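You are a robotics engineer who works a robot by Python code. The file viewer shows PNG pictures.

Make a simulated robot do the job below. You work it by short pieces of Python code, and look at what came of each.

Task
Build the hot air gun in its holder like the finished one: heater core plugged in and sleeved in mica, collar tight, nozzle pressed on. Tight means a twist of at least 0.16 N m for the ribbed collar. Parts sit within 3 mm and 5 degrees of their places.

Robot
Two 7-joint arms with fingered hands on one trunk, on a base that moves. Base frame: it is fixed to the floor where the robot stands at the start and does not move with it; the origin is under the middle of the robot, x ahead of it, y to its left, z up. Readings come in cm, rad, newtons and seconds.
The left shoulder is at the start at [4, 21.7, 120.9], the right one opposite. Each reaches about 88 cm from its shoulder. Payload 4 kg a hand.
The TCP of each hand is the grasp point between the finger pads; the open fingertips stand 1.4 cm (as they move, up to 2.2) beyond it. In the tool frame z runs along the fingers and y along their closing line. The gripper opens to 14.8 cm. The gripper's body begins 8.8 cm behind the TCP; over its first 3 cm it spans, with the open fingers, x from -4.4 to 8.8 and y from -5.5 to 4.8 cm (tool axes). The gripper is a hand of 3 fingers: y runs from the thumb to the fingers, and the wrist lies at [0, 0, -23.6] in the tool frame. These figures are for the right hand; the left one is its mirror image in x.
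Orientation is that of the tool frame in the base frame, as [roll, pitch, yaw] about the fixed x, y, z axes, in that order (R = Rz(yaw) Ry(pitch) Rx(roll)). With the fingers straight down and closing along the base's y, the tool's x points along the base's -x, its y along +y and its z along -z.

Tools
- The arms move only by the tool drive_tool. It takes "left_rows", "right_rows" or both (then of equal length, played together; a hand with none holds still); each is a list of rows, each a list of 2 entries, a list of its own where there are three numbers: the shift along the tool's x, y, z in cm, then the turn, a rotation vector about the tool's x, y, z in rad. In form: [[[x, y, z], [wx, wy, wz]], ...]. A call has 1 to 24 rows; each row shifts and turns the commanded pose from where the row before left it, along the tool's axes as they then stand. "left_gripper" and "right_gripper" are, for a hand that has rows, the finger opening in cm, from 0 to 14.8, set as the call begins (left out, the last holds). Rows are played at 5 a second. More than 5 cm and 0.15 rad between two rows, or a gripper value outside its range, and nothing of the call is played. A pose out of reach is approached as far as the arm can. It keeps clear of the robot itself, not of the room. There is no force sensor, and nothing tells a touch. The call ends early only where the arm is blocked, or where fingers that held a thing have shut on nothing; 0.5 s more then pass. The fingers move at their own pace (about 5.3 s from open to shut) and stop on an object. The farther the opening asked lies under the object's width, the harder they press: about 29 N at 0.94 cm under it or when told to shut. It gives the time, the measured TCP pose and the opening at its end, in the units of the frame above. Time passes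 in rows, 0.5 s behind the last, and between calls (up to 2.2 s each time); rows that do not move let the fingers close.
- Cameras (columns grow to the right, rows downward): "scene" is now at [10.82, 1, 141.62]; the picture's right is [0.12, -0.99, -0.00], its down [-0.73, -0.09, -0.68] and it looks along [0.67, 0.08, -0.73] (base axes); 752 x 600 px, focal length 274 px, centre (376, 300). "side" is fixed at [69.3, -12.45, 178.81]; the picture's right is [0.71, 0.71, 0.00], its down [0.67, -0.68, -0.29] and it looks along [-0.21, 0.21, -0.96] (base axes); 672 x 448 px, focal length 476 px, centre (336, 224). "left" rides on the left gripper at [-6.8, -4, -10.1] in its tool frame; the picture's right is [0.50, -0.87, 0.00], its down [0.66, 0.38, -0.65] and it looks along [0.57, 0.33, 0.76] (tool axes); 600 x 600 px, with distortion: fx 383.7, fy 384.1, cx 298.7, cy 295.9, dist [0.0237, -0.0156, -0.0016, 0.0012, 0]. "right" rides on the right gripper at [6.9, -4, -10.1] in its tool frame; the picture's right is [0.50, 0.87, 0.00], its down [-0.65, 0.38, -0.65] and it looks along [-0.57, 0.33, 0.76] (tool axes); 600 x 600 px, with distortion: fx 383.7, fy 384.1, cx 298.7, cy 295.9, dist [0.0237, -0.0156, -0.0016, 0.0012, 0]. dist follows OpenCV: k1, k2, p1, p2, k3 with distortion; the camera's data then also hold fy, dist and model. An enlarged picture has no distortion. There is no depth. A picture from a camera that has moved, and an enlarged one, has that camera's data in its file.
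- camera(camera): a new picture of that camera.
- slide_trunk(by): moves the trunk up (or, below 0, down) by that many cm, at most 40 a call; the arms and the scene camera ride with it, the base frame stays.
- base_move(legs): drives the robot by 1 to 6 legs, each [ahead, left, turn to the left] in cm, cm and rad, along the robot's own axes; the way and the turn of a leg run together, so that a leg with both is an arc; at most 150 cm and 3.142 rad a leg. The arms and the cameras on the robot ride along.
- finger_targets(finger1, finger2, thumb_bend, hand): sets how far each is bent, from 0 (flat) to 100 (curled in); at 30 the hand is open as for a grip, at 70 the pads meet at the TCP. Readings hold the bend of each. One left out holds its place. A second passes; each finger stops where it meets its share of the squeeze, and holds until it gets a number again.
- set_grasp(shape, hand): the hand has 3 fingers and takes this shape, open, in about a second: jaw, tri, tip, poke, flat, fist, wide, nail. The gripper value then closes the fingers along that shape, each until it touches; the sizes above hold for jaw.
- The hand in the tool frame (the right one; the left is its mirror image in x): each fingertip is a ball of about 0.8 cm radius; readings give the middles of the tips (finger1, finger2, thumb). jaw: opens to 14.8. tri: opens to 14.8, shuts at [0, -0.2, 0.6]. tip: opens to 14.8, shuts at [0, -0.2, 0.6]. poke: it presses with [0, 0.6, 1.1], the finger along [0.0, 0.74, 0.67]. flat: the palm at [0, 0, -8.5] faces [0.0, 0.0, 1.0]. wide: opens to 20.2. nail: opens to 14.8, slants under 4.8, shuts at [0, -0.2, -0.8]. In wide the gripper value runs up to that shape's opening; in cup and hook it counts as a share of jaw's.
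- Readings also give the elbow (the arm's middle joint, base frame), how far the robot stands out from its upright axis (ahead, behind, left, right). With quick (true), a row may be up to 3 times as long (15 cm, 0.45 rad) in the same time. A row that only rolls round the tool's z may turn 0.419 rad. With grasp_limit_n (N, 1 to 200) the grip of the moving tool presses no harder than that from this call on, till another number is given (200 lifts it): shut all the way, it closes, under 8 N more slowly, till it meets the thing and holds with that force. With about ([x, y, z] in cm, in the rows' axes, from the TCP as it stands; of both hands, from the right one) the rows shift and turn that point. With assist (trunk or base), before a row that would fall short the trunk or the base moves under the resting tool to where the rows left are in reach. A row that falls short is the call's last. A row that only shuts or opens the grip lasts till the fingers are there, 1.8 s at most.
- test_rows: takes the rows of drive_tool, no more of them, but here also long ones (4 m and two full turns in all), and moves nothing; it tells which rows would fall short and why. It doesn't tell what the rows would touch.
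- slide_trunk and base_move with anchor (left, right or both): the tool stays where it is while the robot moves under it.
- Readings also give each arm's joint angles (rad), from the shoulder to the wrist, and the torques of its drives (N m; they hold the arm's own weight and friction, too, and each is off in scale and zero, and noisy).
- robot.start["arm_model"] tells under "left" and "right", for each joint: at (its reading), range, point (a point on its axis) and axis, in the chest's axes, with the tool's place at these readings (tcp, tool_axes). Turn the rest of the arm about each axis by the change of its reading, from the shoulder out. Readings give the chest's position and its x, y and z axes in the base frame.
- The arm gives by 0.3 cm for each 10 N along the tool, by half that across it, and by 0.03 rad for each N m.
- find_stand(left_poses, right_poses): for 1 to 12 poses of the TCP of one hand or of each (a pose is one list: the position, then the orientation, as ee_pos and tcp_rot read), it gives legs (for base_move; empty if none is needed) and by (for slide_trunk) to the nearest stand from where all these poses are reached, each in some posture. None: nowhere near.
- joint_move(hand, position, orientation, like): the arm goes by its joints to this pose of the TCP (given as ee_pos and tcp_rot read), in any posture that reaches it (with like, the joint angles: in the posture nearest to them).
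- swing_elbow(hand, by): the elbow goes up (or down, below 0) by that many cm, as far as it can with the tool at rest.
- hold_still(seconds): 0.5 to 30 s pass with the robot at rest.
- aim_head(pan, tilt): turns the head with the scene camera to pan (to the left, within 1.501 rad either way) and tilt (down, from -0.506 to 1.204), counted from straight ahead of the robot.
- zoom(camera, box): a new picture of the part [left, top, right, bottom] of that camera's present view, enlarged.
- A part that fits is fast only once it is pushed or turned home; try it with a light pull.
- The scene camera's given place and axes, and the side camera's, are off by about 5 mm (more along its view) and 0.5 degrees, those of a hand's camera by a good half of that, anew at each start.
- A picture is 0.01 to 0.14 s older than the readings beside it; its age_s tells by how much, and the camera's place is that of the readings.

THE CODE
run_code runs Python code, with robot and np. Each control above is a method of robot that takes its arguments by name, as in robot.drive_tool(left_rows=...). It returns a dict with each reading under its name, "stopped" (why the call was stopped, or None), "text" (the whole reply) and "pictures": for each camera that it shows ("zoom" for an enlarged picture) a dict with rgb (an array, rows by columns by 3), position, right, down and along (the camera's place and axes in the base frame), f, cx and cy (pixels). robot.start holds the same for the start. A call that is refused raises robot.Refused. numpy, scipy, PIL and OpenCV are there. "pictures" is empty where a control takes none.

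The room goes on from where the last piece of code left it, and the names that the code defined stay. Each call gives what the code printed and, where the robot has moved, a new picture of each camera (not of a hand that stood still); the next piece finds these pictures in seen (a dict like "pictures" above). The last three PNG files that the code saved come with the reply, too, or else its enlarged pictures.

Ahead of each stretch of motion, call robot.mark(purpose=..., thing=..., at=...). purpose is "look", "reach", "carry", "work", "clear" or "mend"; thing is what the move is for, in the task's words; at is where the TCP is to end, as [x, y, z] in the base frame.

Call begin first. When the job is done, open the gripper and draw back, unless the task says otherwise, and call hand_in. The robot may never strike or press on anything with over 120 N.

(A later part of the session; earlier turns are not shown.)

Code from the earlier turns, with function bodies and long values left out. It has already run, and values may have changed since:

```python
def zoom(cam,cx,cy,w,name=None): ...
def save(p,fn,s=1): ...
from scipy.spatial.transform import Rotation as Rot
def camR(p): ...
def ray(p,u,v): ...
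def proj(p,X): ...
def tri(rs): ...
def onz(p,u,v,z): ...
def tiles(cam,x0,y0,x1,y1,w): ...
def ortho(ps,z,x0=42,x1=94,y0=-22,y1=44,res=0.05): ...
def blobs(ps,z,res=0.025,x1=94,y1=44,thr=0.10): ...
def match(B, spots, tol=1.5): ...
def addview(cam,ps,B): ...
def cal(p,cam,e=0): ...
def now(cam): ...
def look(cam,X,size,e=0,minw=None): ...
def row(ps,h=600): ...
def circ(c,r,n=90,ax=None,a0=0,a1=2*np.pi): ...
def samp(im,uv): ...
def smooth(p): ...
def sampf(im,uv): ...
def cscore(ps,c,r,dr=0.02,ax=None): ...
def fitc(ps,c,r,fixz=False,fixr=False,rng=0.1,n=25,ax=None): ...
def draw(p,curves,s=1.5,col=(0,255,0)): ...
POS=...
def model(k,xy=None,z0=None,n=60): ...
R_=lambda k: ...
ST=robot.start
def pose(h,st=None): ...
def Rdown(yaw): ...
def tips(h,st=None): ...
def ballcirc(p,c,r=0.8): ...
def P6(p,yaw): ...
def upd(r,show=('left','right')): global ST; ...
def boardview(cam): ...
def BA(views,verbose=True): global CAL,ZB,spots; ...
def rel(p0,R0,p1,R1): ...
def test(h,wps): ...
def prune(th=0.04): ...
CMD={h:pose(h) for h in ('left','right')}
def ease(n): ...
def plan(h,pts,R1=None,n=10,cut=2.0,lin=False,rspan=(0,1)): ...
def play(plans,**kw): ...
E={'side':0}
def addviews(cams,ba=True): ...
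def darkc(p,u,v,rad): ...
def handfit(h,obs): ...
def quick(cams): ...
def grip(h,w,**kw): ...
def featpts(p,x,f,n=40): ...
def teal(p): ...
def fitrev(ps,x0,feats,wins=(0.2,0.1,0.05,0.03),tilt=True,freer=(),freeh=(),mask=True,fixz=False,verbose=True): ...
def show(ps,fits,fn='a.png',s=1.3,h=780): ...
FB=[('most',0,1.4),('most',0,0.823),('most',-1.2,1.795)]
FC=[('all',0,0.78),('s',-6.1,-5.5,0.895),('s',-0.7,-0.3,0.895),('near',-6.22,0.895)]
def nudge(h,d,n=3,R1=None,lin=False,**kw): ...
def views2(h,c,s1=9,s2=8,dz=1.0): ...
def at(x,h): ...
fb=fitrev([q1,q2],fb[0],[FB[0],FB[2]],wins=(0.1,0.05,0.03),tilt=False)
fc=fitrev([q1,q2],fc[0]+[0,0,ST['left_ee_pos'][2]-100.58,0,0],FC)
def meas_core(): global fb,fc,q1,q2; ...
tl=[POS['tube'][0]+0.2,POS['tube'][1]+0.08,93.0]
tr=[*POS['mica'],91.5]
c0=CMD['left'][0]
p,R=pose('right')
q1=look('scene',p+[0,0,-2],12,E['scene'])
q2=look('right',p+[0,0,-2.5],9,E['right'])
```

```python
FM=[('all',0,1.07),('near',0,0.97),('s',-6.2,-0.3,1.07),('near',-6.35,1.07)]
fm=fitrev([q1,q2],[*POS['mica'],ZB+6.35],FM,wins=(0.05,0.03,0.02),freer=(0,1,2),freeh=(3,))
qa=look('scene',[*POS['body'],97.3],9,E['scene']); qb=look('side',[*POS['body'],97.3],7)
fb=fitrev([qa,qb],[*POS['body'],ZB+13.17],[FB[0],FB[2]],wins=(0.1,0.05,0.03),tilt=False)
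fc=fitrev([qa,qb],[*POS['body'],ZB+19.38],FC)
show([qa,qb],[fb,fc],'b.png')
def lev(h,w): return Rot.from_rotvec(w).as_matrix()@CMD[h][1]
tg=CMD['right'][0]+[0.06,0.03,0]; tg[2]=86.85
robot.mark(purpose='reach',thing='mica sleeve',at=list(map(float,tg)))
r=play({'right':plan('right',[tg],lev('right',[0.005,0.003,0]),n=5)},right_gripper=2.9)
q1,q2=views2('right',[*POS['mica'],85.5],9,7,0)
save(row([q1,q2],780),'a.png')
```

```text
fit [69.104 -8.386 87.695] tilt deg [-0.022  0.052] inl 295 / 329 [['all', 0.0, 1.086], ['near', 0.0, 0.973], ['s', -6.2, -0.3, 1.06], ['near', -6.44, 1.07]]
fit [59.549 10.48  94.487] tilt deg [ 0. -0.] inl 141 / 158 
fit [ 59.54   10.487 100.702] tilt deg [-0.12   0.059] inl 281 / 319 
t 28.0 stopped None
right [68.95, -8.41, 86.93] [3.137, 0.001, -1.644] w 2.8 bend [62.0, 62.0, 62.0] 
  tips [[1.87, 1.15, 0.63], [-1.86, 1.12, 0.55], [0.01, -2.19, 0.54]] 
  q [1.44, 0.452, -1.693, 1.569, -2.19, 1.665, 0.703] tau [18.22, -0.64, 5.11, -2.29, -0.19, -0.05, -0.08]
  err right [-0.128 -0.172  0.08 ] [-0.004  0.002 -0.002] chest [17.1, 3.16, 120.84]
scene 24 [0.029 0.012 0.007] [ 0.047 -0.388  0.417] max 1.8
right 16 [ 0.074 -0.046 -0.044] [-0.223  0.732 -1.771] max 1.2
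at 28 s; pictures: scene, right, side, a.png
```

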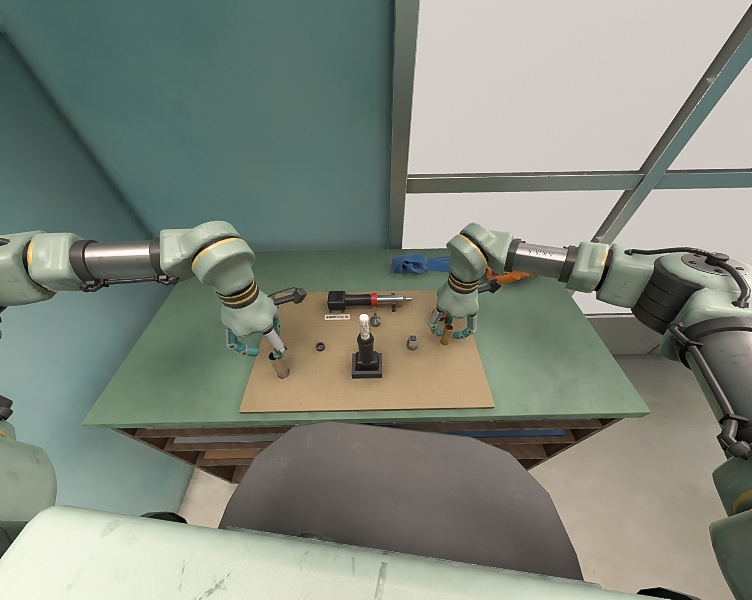

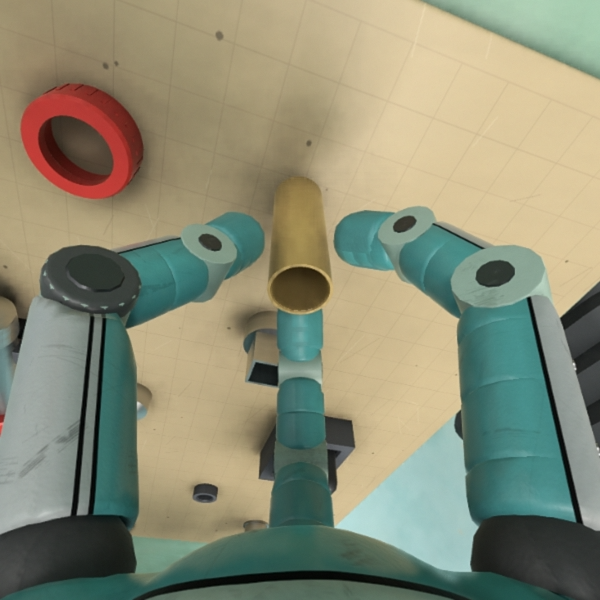

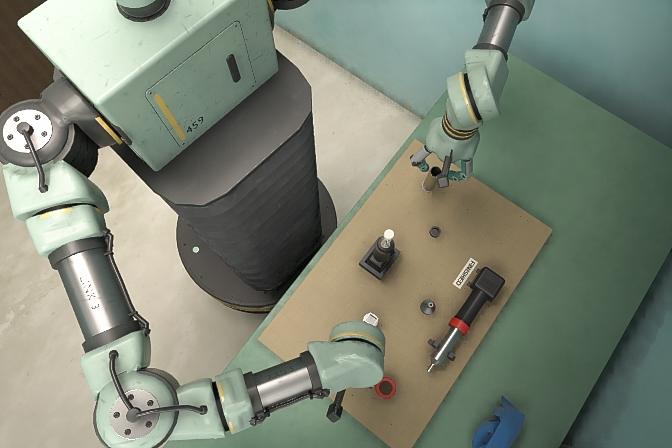

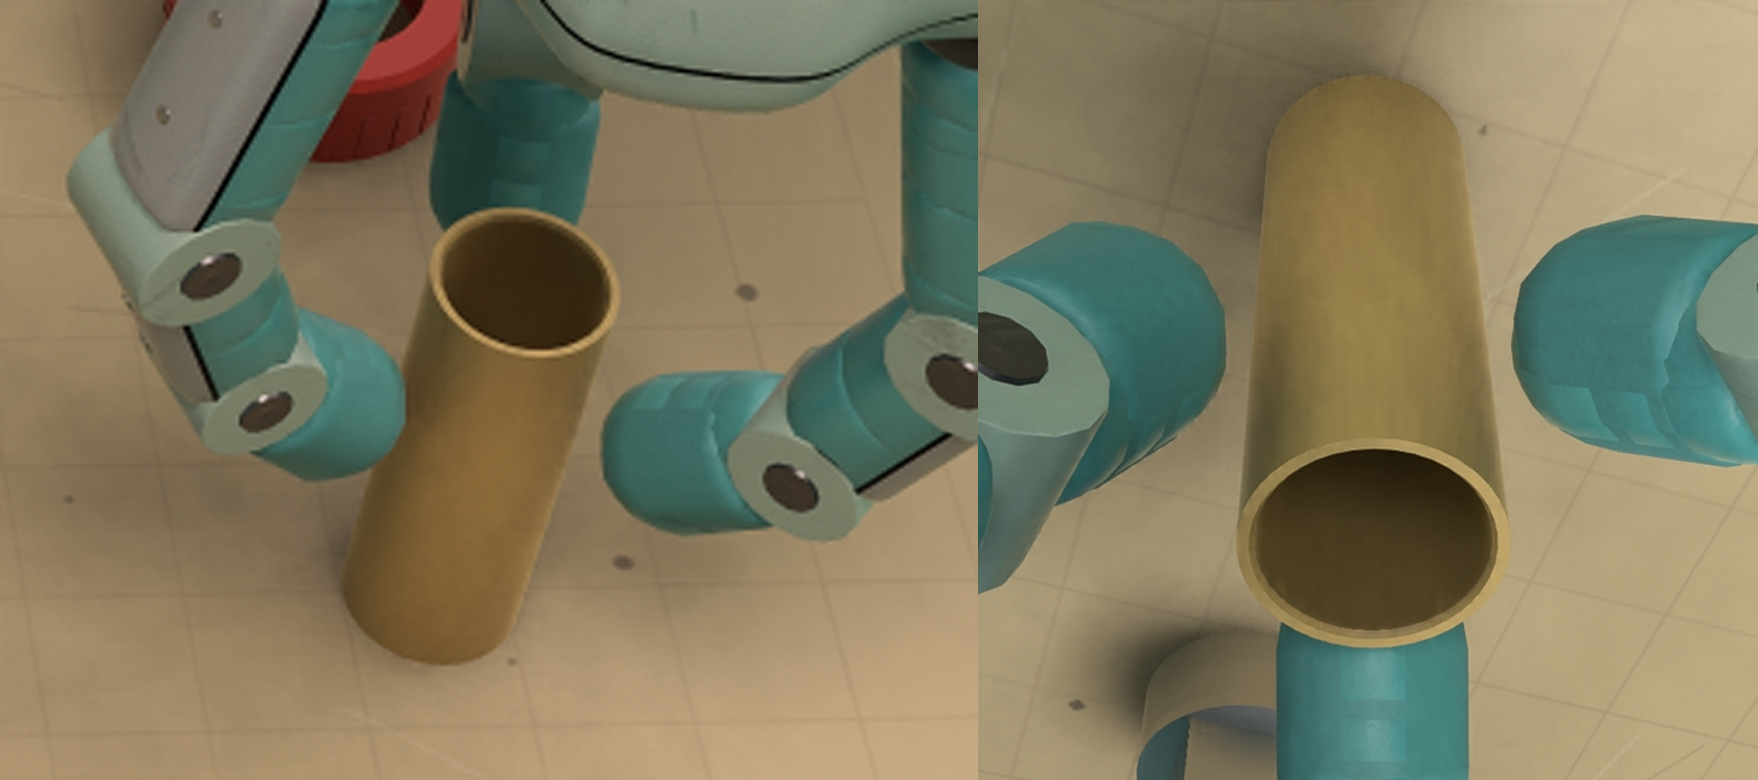

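```python
r=grip('right',0.0,grasp_limit_n=6)
q1,q2=views2('right',[*POS['mica'],85.5],9,7,0)
FM=[('all',0,1.08),('near',0,0.973),('s',-6.2,-0.3,1.07),('near',-6.4,1.08)]
fm=fitrev([q1,q2],fm[0],FM,wins=(0.15,0.07,0.03,0.02))
show([q1,q2],[fm])
```

```text
t 29.1 stopped None
right [68.96, -8.43, 86.92] [3.137, 0.001, -1.644] w 1.92 bend [66.0, 66.0, 64.0] 
  tips [[1.4, 0.83, 0.64], [-1.42, 0.78, 0.61], [0.01, -1.71, 0.53]] 
  q [1.44, 0.454, -1.693, 1.569, -2.19, 1.665, 0.703] tau [18.29, -0.41, 5.31, -2.17, -0.12, 0.02, -0.1]
  err right [-0.118 -0.192  0.07 ] [-0.004  0.002 -0.002] chest [17.11, 3.16, 120.84]
scene 25 [0.025 0.017 0.003] [ 0.143 -0.339  0.393] max 1.8
right 14 [ 0.083 -0.059 -0.028] [-0.025  0.393 -1.963] max 4.2
fit [69.164 -8.355 87.703] tilt deg [1.046 0.102] inl 180 / 240
at 29 s; pictures: scene, right, side, a.png
```

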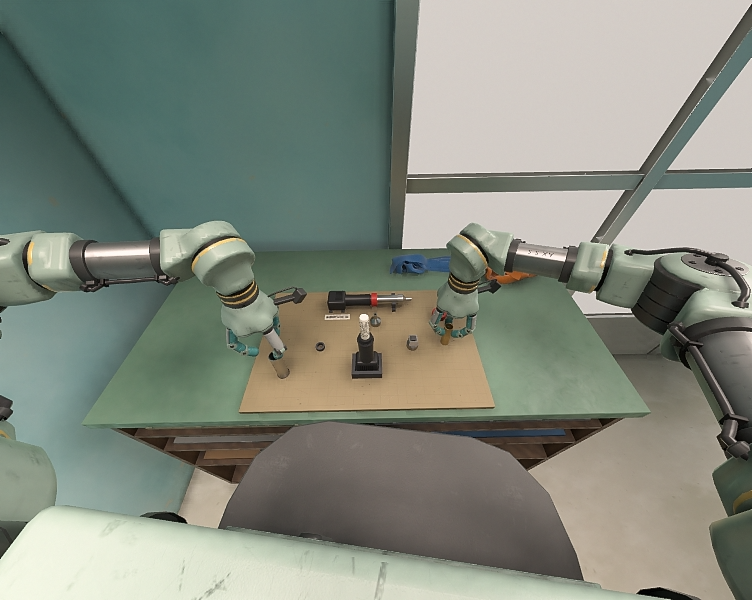

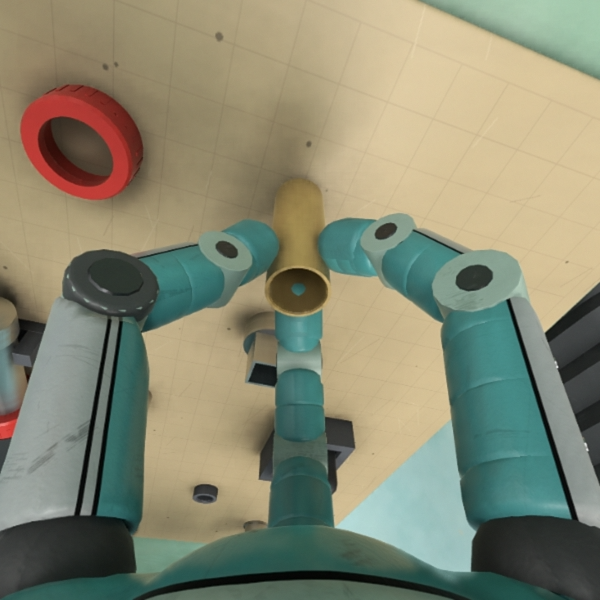

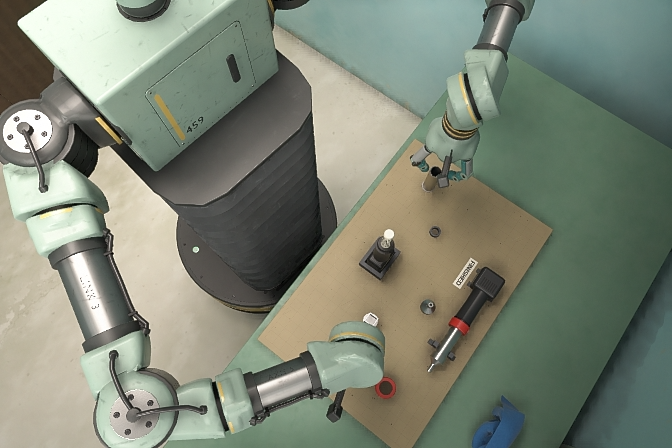

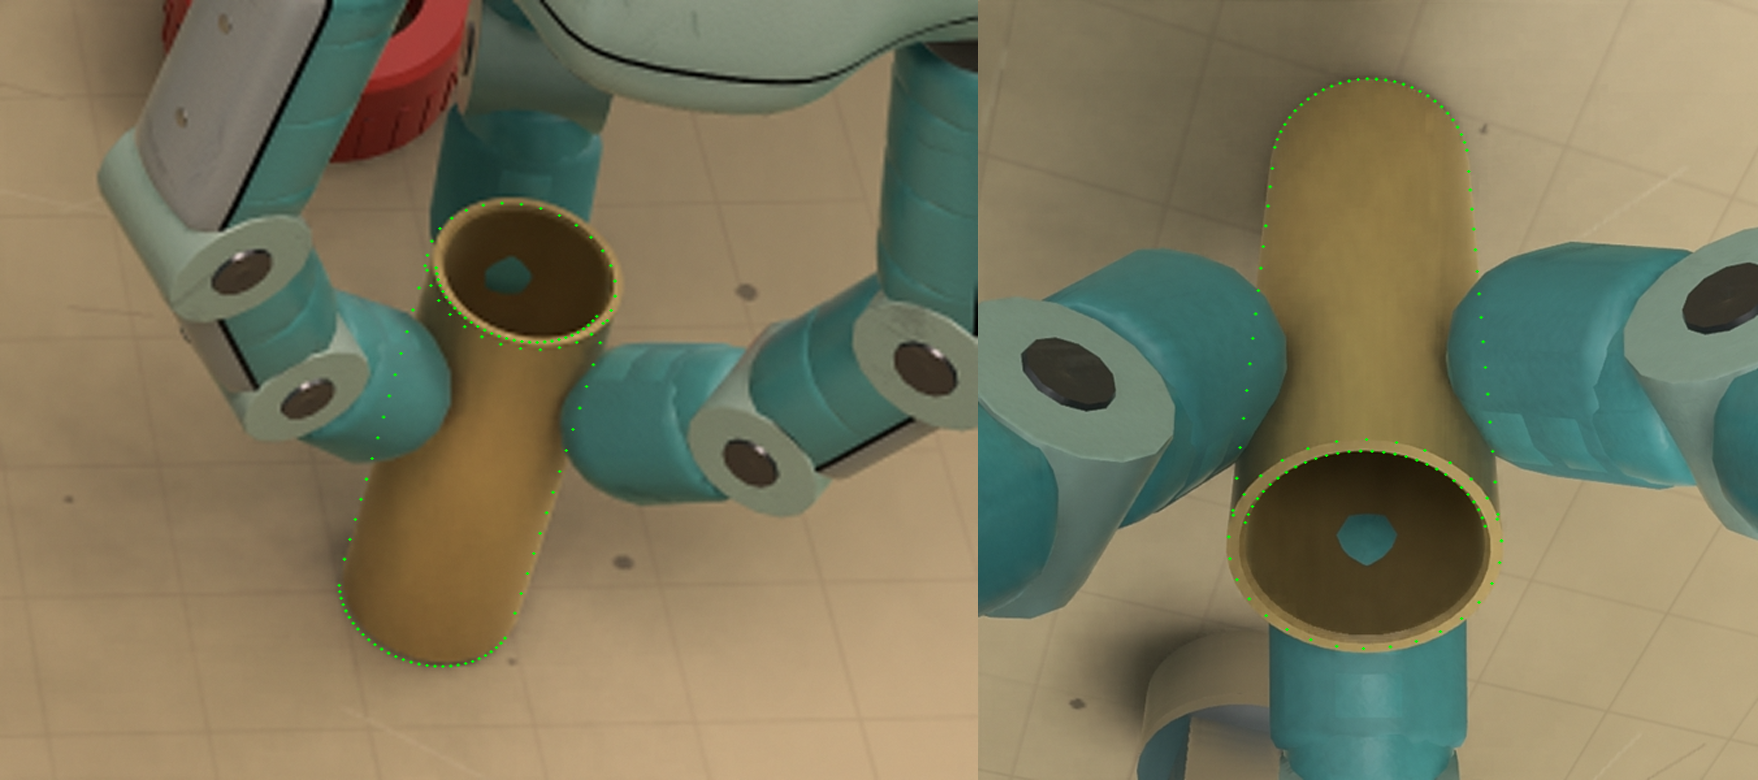

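```python
q1,q2=views2('right',[*POS['mica'],85.5],9,7,0)
FM1=[('far',-0.08,0.935),('near',0,0.973),('s',-6.2,-0.3,1.07),('near',-6.4,1.08)]
FM=FM1+[('far',0,1.08)]
def fitmica(ps,x0):
    f=fitrev(ps,x0,FM1[:2],wins=(0.2,0.15,0.1),tilt=False,verbose=False)
    f=fitrev(ps,f[0],FM1,wins=(0.15,0.1,0.05),verbose=False)
    return fitrev(ps,f[0],FM,wins=(0.03,0.02))
fm=fitmica([q1,q2],fm[0]); show([q1,q2],[fm],'b.png')
def place(h,x,hh,target,ax=(0,0)):
    # commanded pose that brings the held part's axis point at height hh to target, axis upright
    p,R=pose(h); a=np.array([x[3],x[4],1.]); a/=np.linalg.norm(a); b=np.array([ax[0],ax[1],1.]); b/=np.linalg.norm(b)
    dR=Rot.from_rotvec(np.cross(a,b)).as_matrix()
    pn=np.array(target,float)-dR@(at(x,hh)-p)
    return CMD[h][0]+(pn-p),dR@CMD[h][1]
if np.degrees(np.hypot(*fm[0][3:]))<3:
    tg,R1=place('right',fm[0],-6.4,fc[0][:3]+[0,0,0.7]); c0=CMD['right'][0]
    robot.mark(purpose='carry',thing='mica sleeve',at=list(map(float,tg)))
    r=play({'right':plan('right',[[c0[0],c0[1],95],[c0[0]-3,c0[1]+6,tg[2]+1.5],tg+[0,0,1.5],tg],R1,n=18,cut=6)})
    q1,q2=views2('right',[*POS['body'],101.5],12,10,2)
    fc=fitrev([q1,q2],fc[0],FC[1:],wins=(0.1,0.05,0.03))
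    fm=fitmica([q1,q2],[*fc[0][:2],fc[0][2]+7.1])
    print('offset',at(fm[0],-6.4)-fc[0][:3])
    show([q1,q2],[fm,fc])
```

```text
scene 25 [0.027 0.015 0.004] [ 0.109 -0.368  0.402] max 1.9
right 14 [ 0.082 -0.06  -0.029] [-0.036  0.399 -1.959] max 3.9
fit [69.184 -8.412 87.792] tilt deg [ 1.028 -0.209] inl 224 / 283 
t 33.2 stopped None
right [59.37, 10.63, 107.01] [-3.13, 0.002, -1.643] w 1.89 bend [66.0, 66.0, 64.0] 
  tips [[1.4, 0.83, 0.64], [-1.42, 0.78, 0.61], [0.01, -1.71, 0.53]] 
  q [1.777, 0.047, -1.508, 1.635, -2.033, 1.991, 1.016] tau [16.85, 0.04, 5.1, -3.85, -0.22, -0.08, -0.07]
  err right [-0.08  -0.028  0.153] [-0.     0.003 -0.001] chest [17.21, 3.1, 120.86]
scene 28 [-0.024 -0.046 -0.008] [-0.689  0.114 -0.358] max 2.2
right 9 [-0.006  0.045 -0.084] [-0.963  0.531  0.018] max 1.1
fit [ 59.56   10.479 100.736] tilt deg [0.22  0.038] inl 192 / 245 
fit [ 59.385  10.581 107.919] tilt deg [-0.847  0.103] inl 251 / 305 
offset [-0.081  0.09   0.783]
at 33 s; pictures: scene, right, side, b.png, a.png
```

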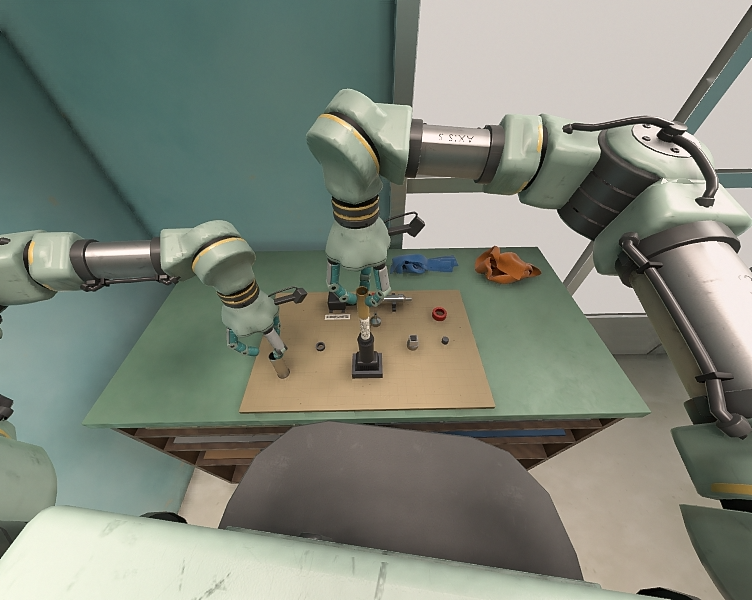

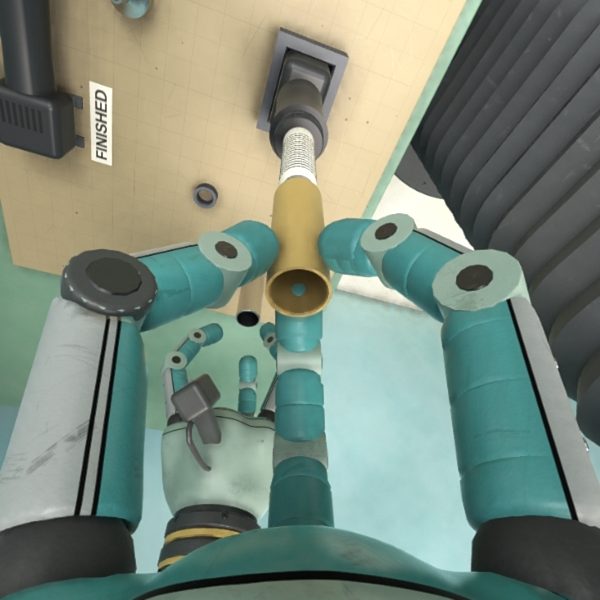

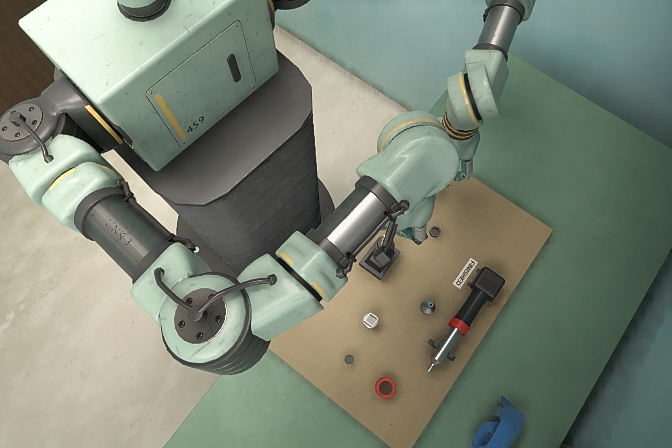

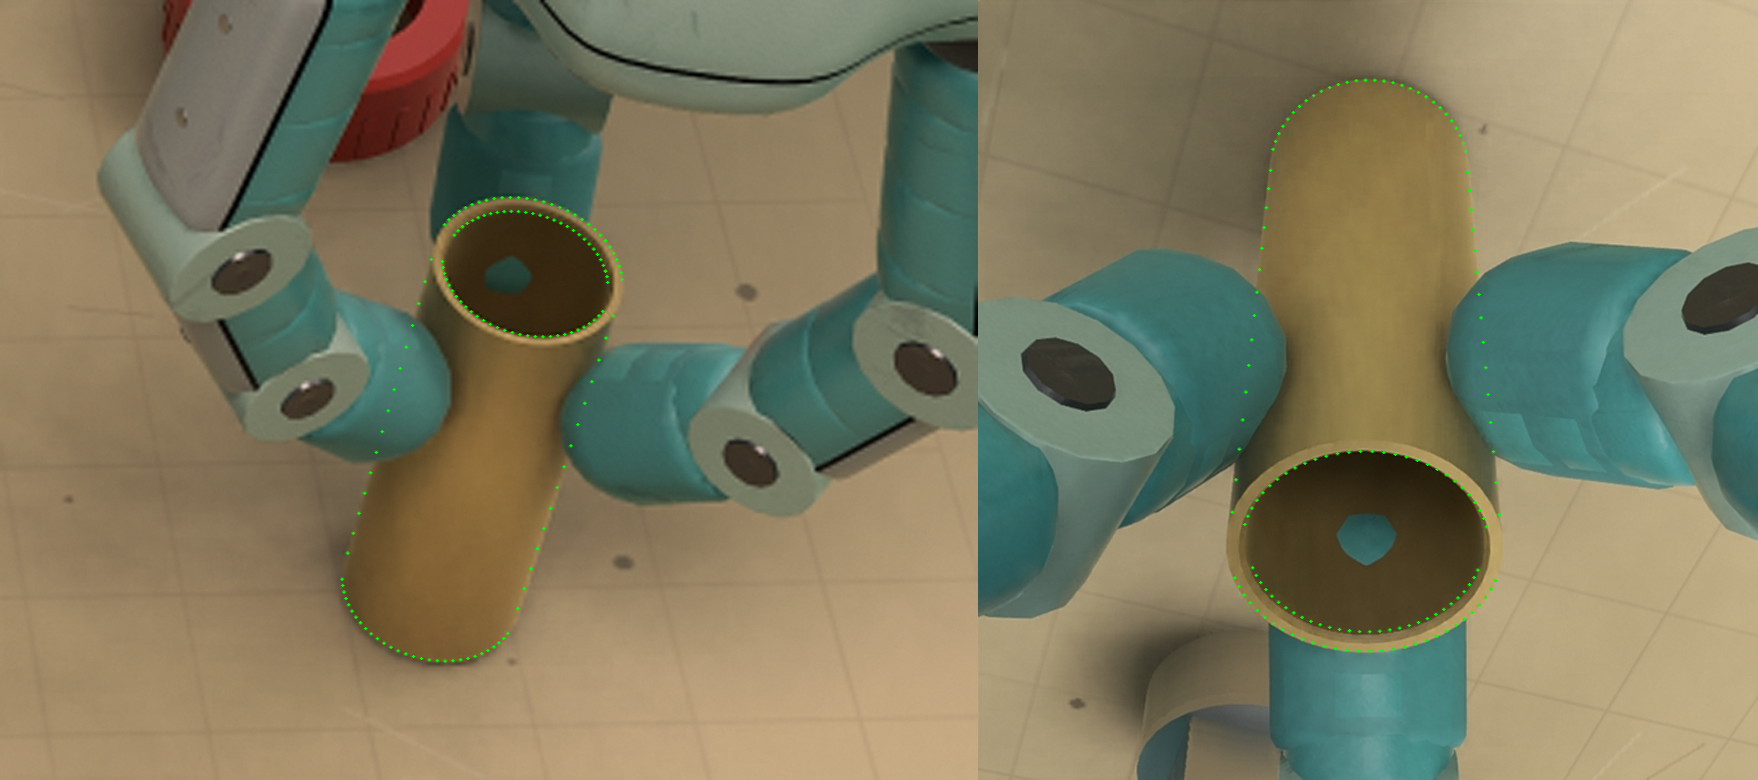

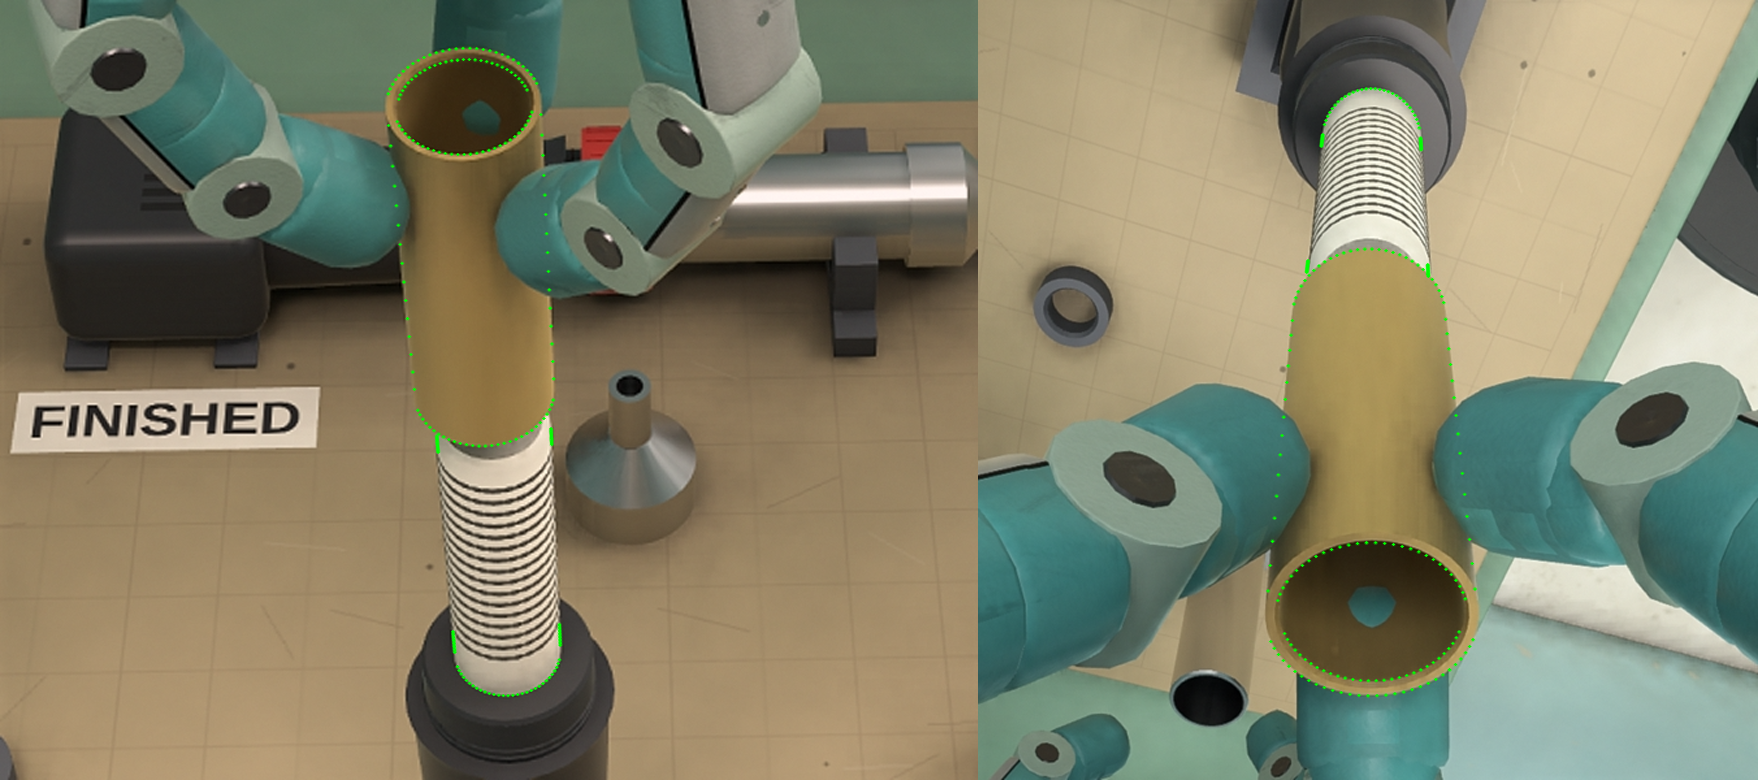

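```python
tg,R1=place('right',fm[0],-6.4,fc[0][:3]+[0,0,0.08])
r=play({'right':plan('right',[tg],R1,n=3)})
q1,q2=views2('right',[*POS['body'],101.0],12,10,2)
fc=fitrev([q1,q2],fc[0],[FC[1],FC[3]],wins=(0.1,0.05,0.03),tilt=False)
fm=fitmica([q1,q2],[*fc[0][:2],fc[0][2]+6.5])
print('offset',at(fm[0],-6.4)-fc[0][:3])
show([q1,q2],[fm,fc])
```

```text
t 34.1 stopped None
right [59.56, 10.52, 106.23] [-3.14, -0.003, -1.644] w 1.89 bend [66.0, 66.0, 64.0] 
  tips [[1.4, 0.83, 0.64], [-1.42, 0.78, 0.61], [0.01, -1.71, 0.53]] 
  q [1.763, 0.049, -1.517, 1.628, -2.035, 1.984, 1.009] tau [17.04, 0.75, 5.11, -3.56, -0.2, -0.04, -0.13]
  err right [-0.052 -0.038  0.074] [-0.006 -0.001 -0.002] chest [17.21, 3.12, 120.86]
scene 28 [-0.006 -0.028 -0.01 ] [-0.396  0.1   -0.199] max 1.6
right 10 [ 0.059  0.048 -0.002] [0.493 0.048 0.095] max 0.7
fit [ 59.576  10.475 100.71 ] tilt deg [0.22  0.038] inl 139 / 165 
fit [ 59.625  10.496 107.107] tilt deg [-0.314  0.191] inl 247 / 310 
offset [ 0.084 -0.001 -0.003]
at 34 s; pictures: scene, right, side, a.png
```

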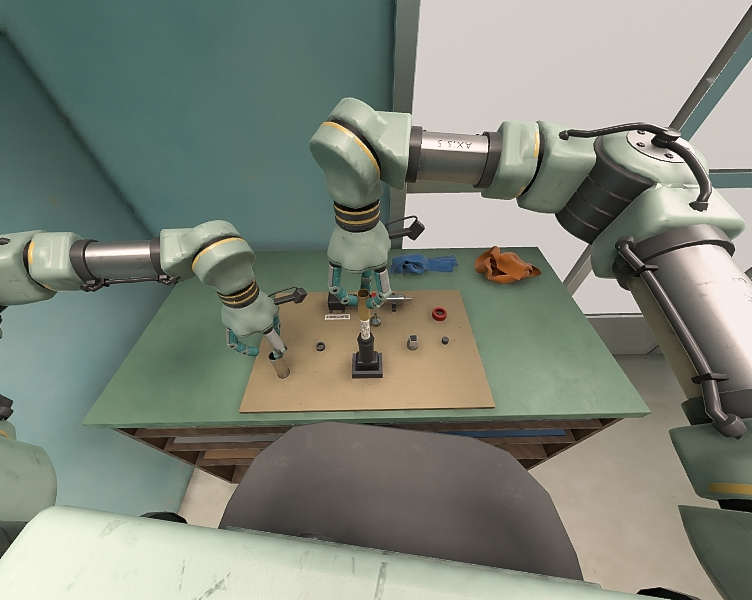

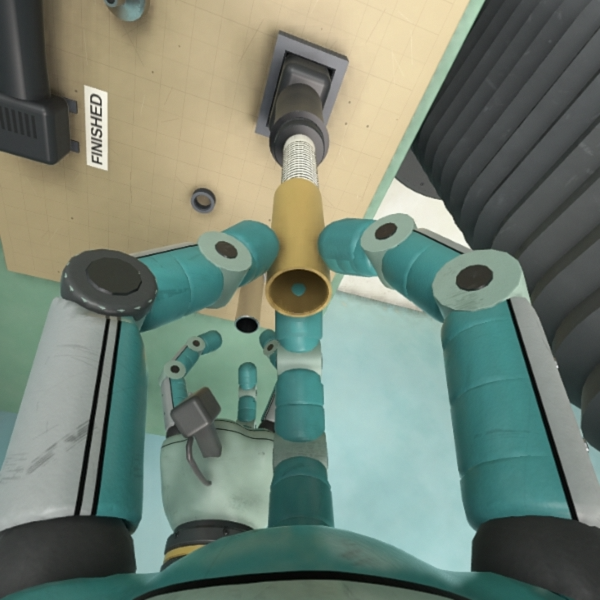

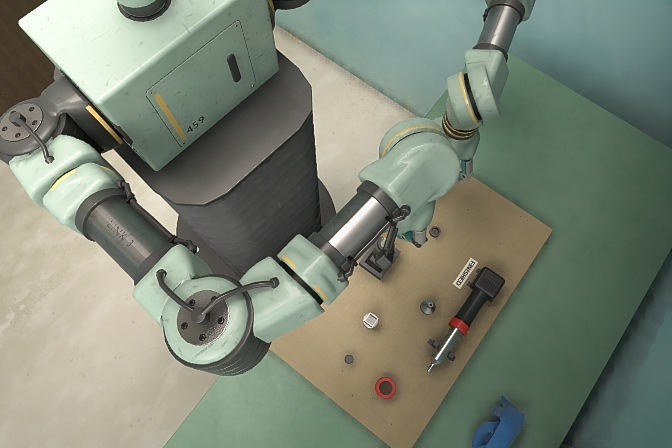

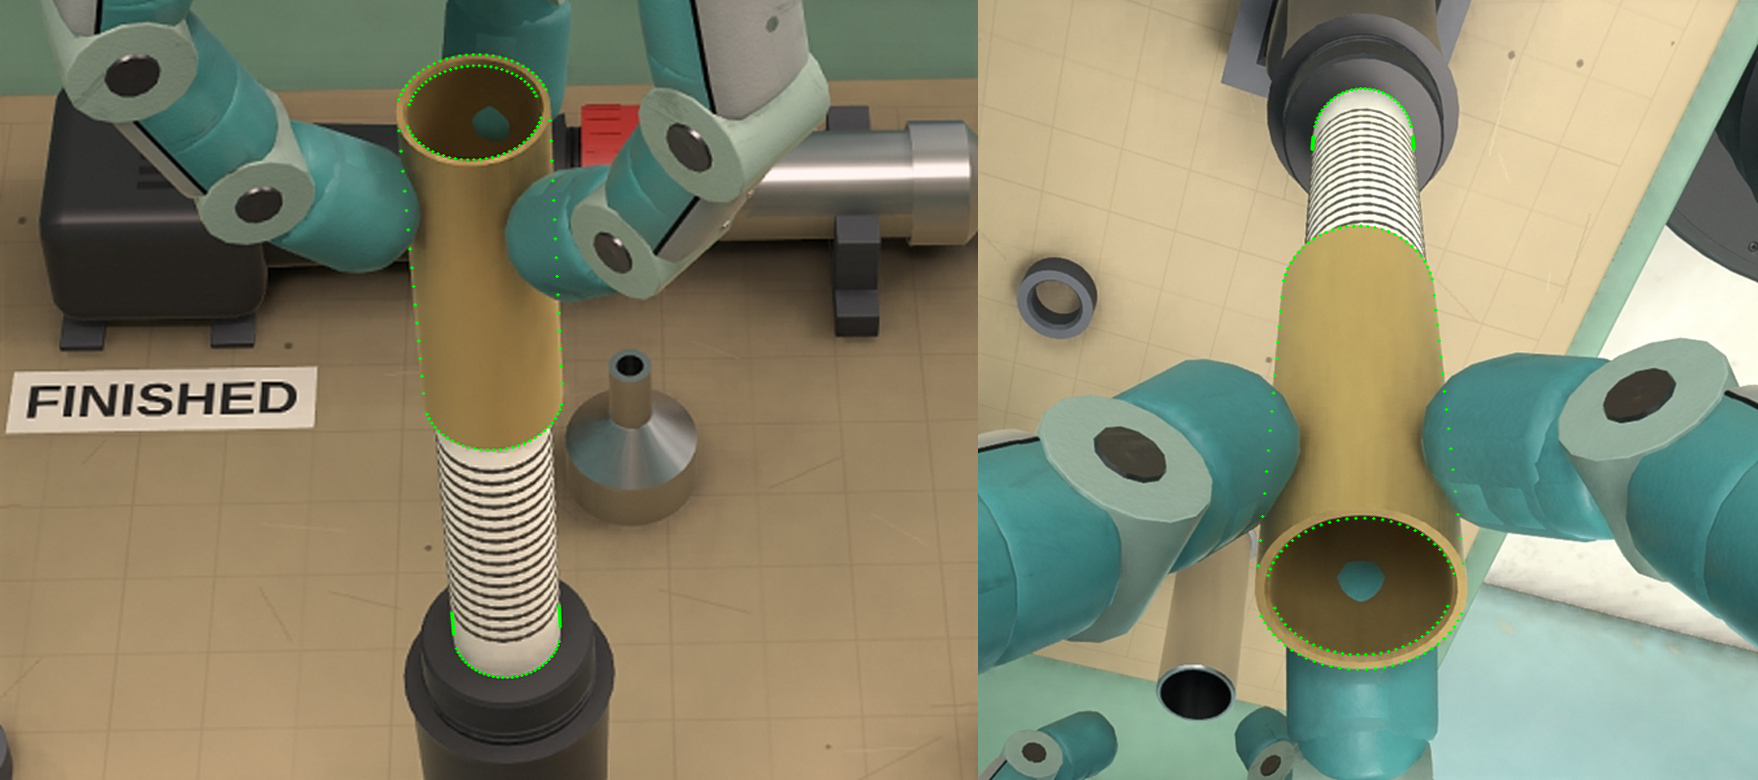

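```python
def rowsz(h,ds,R1=None,**kw):
    p,R=CMD[h]; R1=R if R1 is None else R1
    return play({h:[(p+np.array(d,float),R1) for d in ds]},**kw)
robot.mark(purpose='carry',thing='mica sleeve',at=list(map(float,CMD['right'][0]+[-0.08,0,-6.2])))
r=rowsz('right',[[-0.09,0,-0.05],[-0.09,0,-0.25],[-0.09,0,-0.55],[-0.09,0,-0.95],[-0.085,0,-1.45],[-0.08,0,-2.0]])
q1,q2=views2('right',[*POS['body'],100.0],12,10,2)
fc=fitrev([q1,q2],fc[0][:3],[FC[1],FC[3]],wins=(0.1,0.05,0.03),tilt=False)
fm=fitmica([q1,q2],[*fc[0][:2],fc[0][2]+4.4])
print('offset',at(fm[0],-6.4)-fc[0][:3])
show([q1,q2],[fm,fc])
```

```text
t 35.8 stopped None
right [59.6, 10.45, 104.3] [-3.14, -0.003, -1.644] w 1.89 bend [66.0, 66.0, 64.0] 
  tips [[1.4, 0.83, 0.64], [-1.42, 0.78, 0.61], [0.01, -1.71, 0.53]] 
  q [1.728, 0.051, -1.534, 1.644, -2.056, 1.958, 1.033] tau [17.0, 0.65, 5.18, -3.28, -0.23, -0.07, -0.07]
  err right [ 0.068 -0.108  0.144] [-0.006 -0.001 -0.002] chest [17.21, 3.11, 120.86]
scene 27 [-0.018 -0.033 -0.013] [-0.47   0.102 -0.223] max 1.6
right 9 [0.061 0.022 0.024] [-0.862  0.591 -0.141] max 0.8
fit [ 59.551  10.484 100.686] tilt deg [0. 0.] inl 135 / 165 
fit [ 59.617  10.477 105.169] tilt deg [0.032 0.21 ] inl 234 / 305 
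offset [ 0.063 -0.03  -1.917]
at 36 s; pictures: scene, right, side, a.png
```

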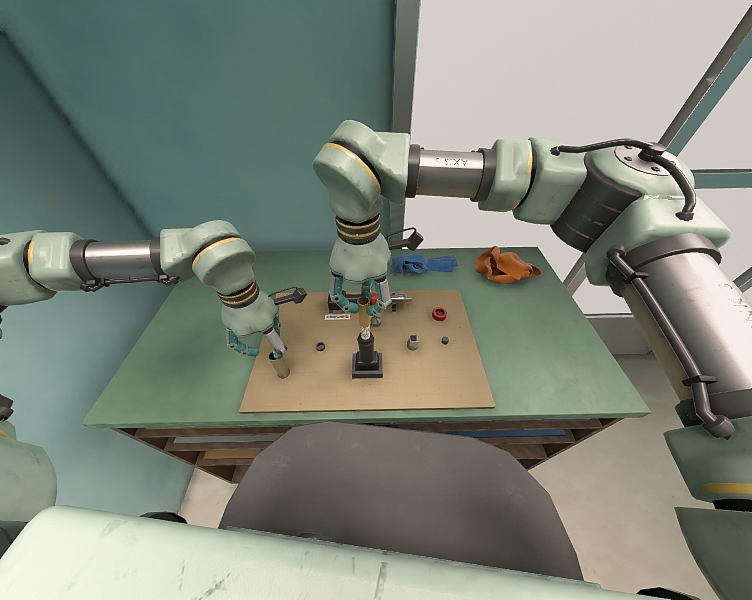

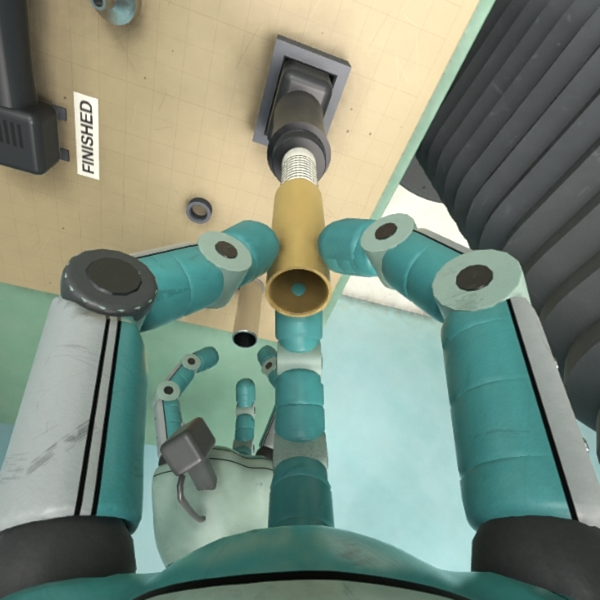

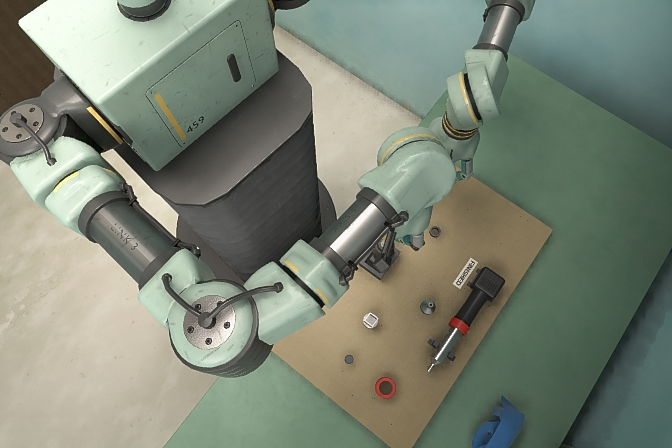

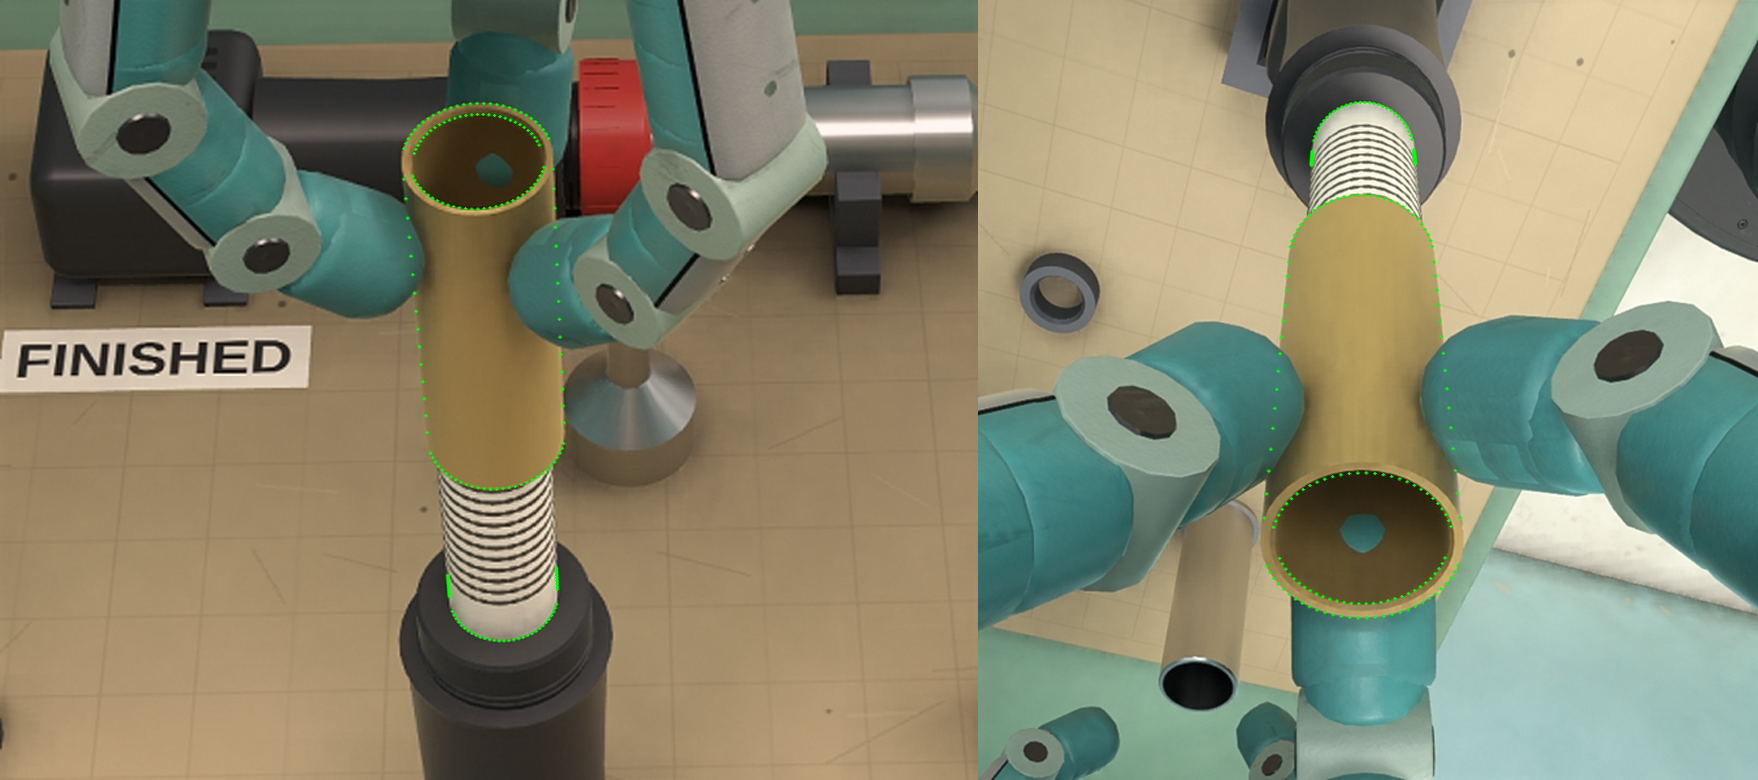

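```python
r=rowsz('right',[[-0.04,0.01,-0.6],[-0.05,0.01,-1.4],[-0.05,0.01,-2.2],[-0.05,0.01,-2.8],[-0.05,0.01,-3.3],[-0.05,0.01,-3.75],[-0.05,0.01,-4.1],[-0.05,0.01,-4.35]])
q1,q2=views2('right',[*POS['body'],97.5],9,8,1)
FB2=[('near',0,1.4),('most',-1.2,1.795)]
fb=fitrev([q1,q2],fb[0],FB2,wins=(0.1,0.05,0.03),tilt=False)
fm=fitmica([q1,q2],[*fc[0][:2],105.17+ST['right_ee_pos'][2]-104.3])
print('offset',at(fm[0],-6.4)-fb[0][:3])
show([q1,q2],[fm,fb])
```

```text
t 37.9 stopped None
right [59.41, 10.49, 99.81] [-3.138, -0.003, -1.644] w 1.9 bend [66.0, 66.0, 64.0] 
  tips [[1.41, 0.82, 0.61], [-1.38, 0.95, 0.58], [0.01, -1.71, 0.53]] 
  q [1.651, 0.052, -1.574, 1.67, -2.108, 1.901, 1.08] tau [16.63, -0.01, 4.95, -2.79, -0.06, 0.05, -0.09]
  err right [-0.072 -0.078  0.004] [-0.006 -0.003 -0.002] chest [17.2, 3.11, 120.86]
scene 27 [-0.012 -0.046 -0.005] [-0.632  0.089 -0.225] max 1.7
right 14 [ 0.094  0.129 -0.099] [ 1.016 -0.581 -0.102] max 9.5
fit [59.52  10.472 94.499] tilt deg [0. 0.] inl 159 / 163 
fit [ 59.55   10.515 100.575] tilt deg [ 1.437 -0.341] inl 163 / 240 
offset [-0.13   0.08  -0.324]
at 38 s; pictures: scene, right, side, a.png
```

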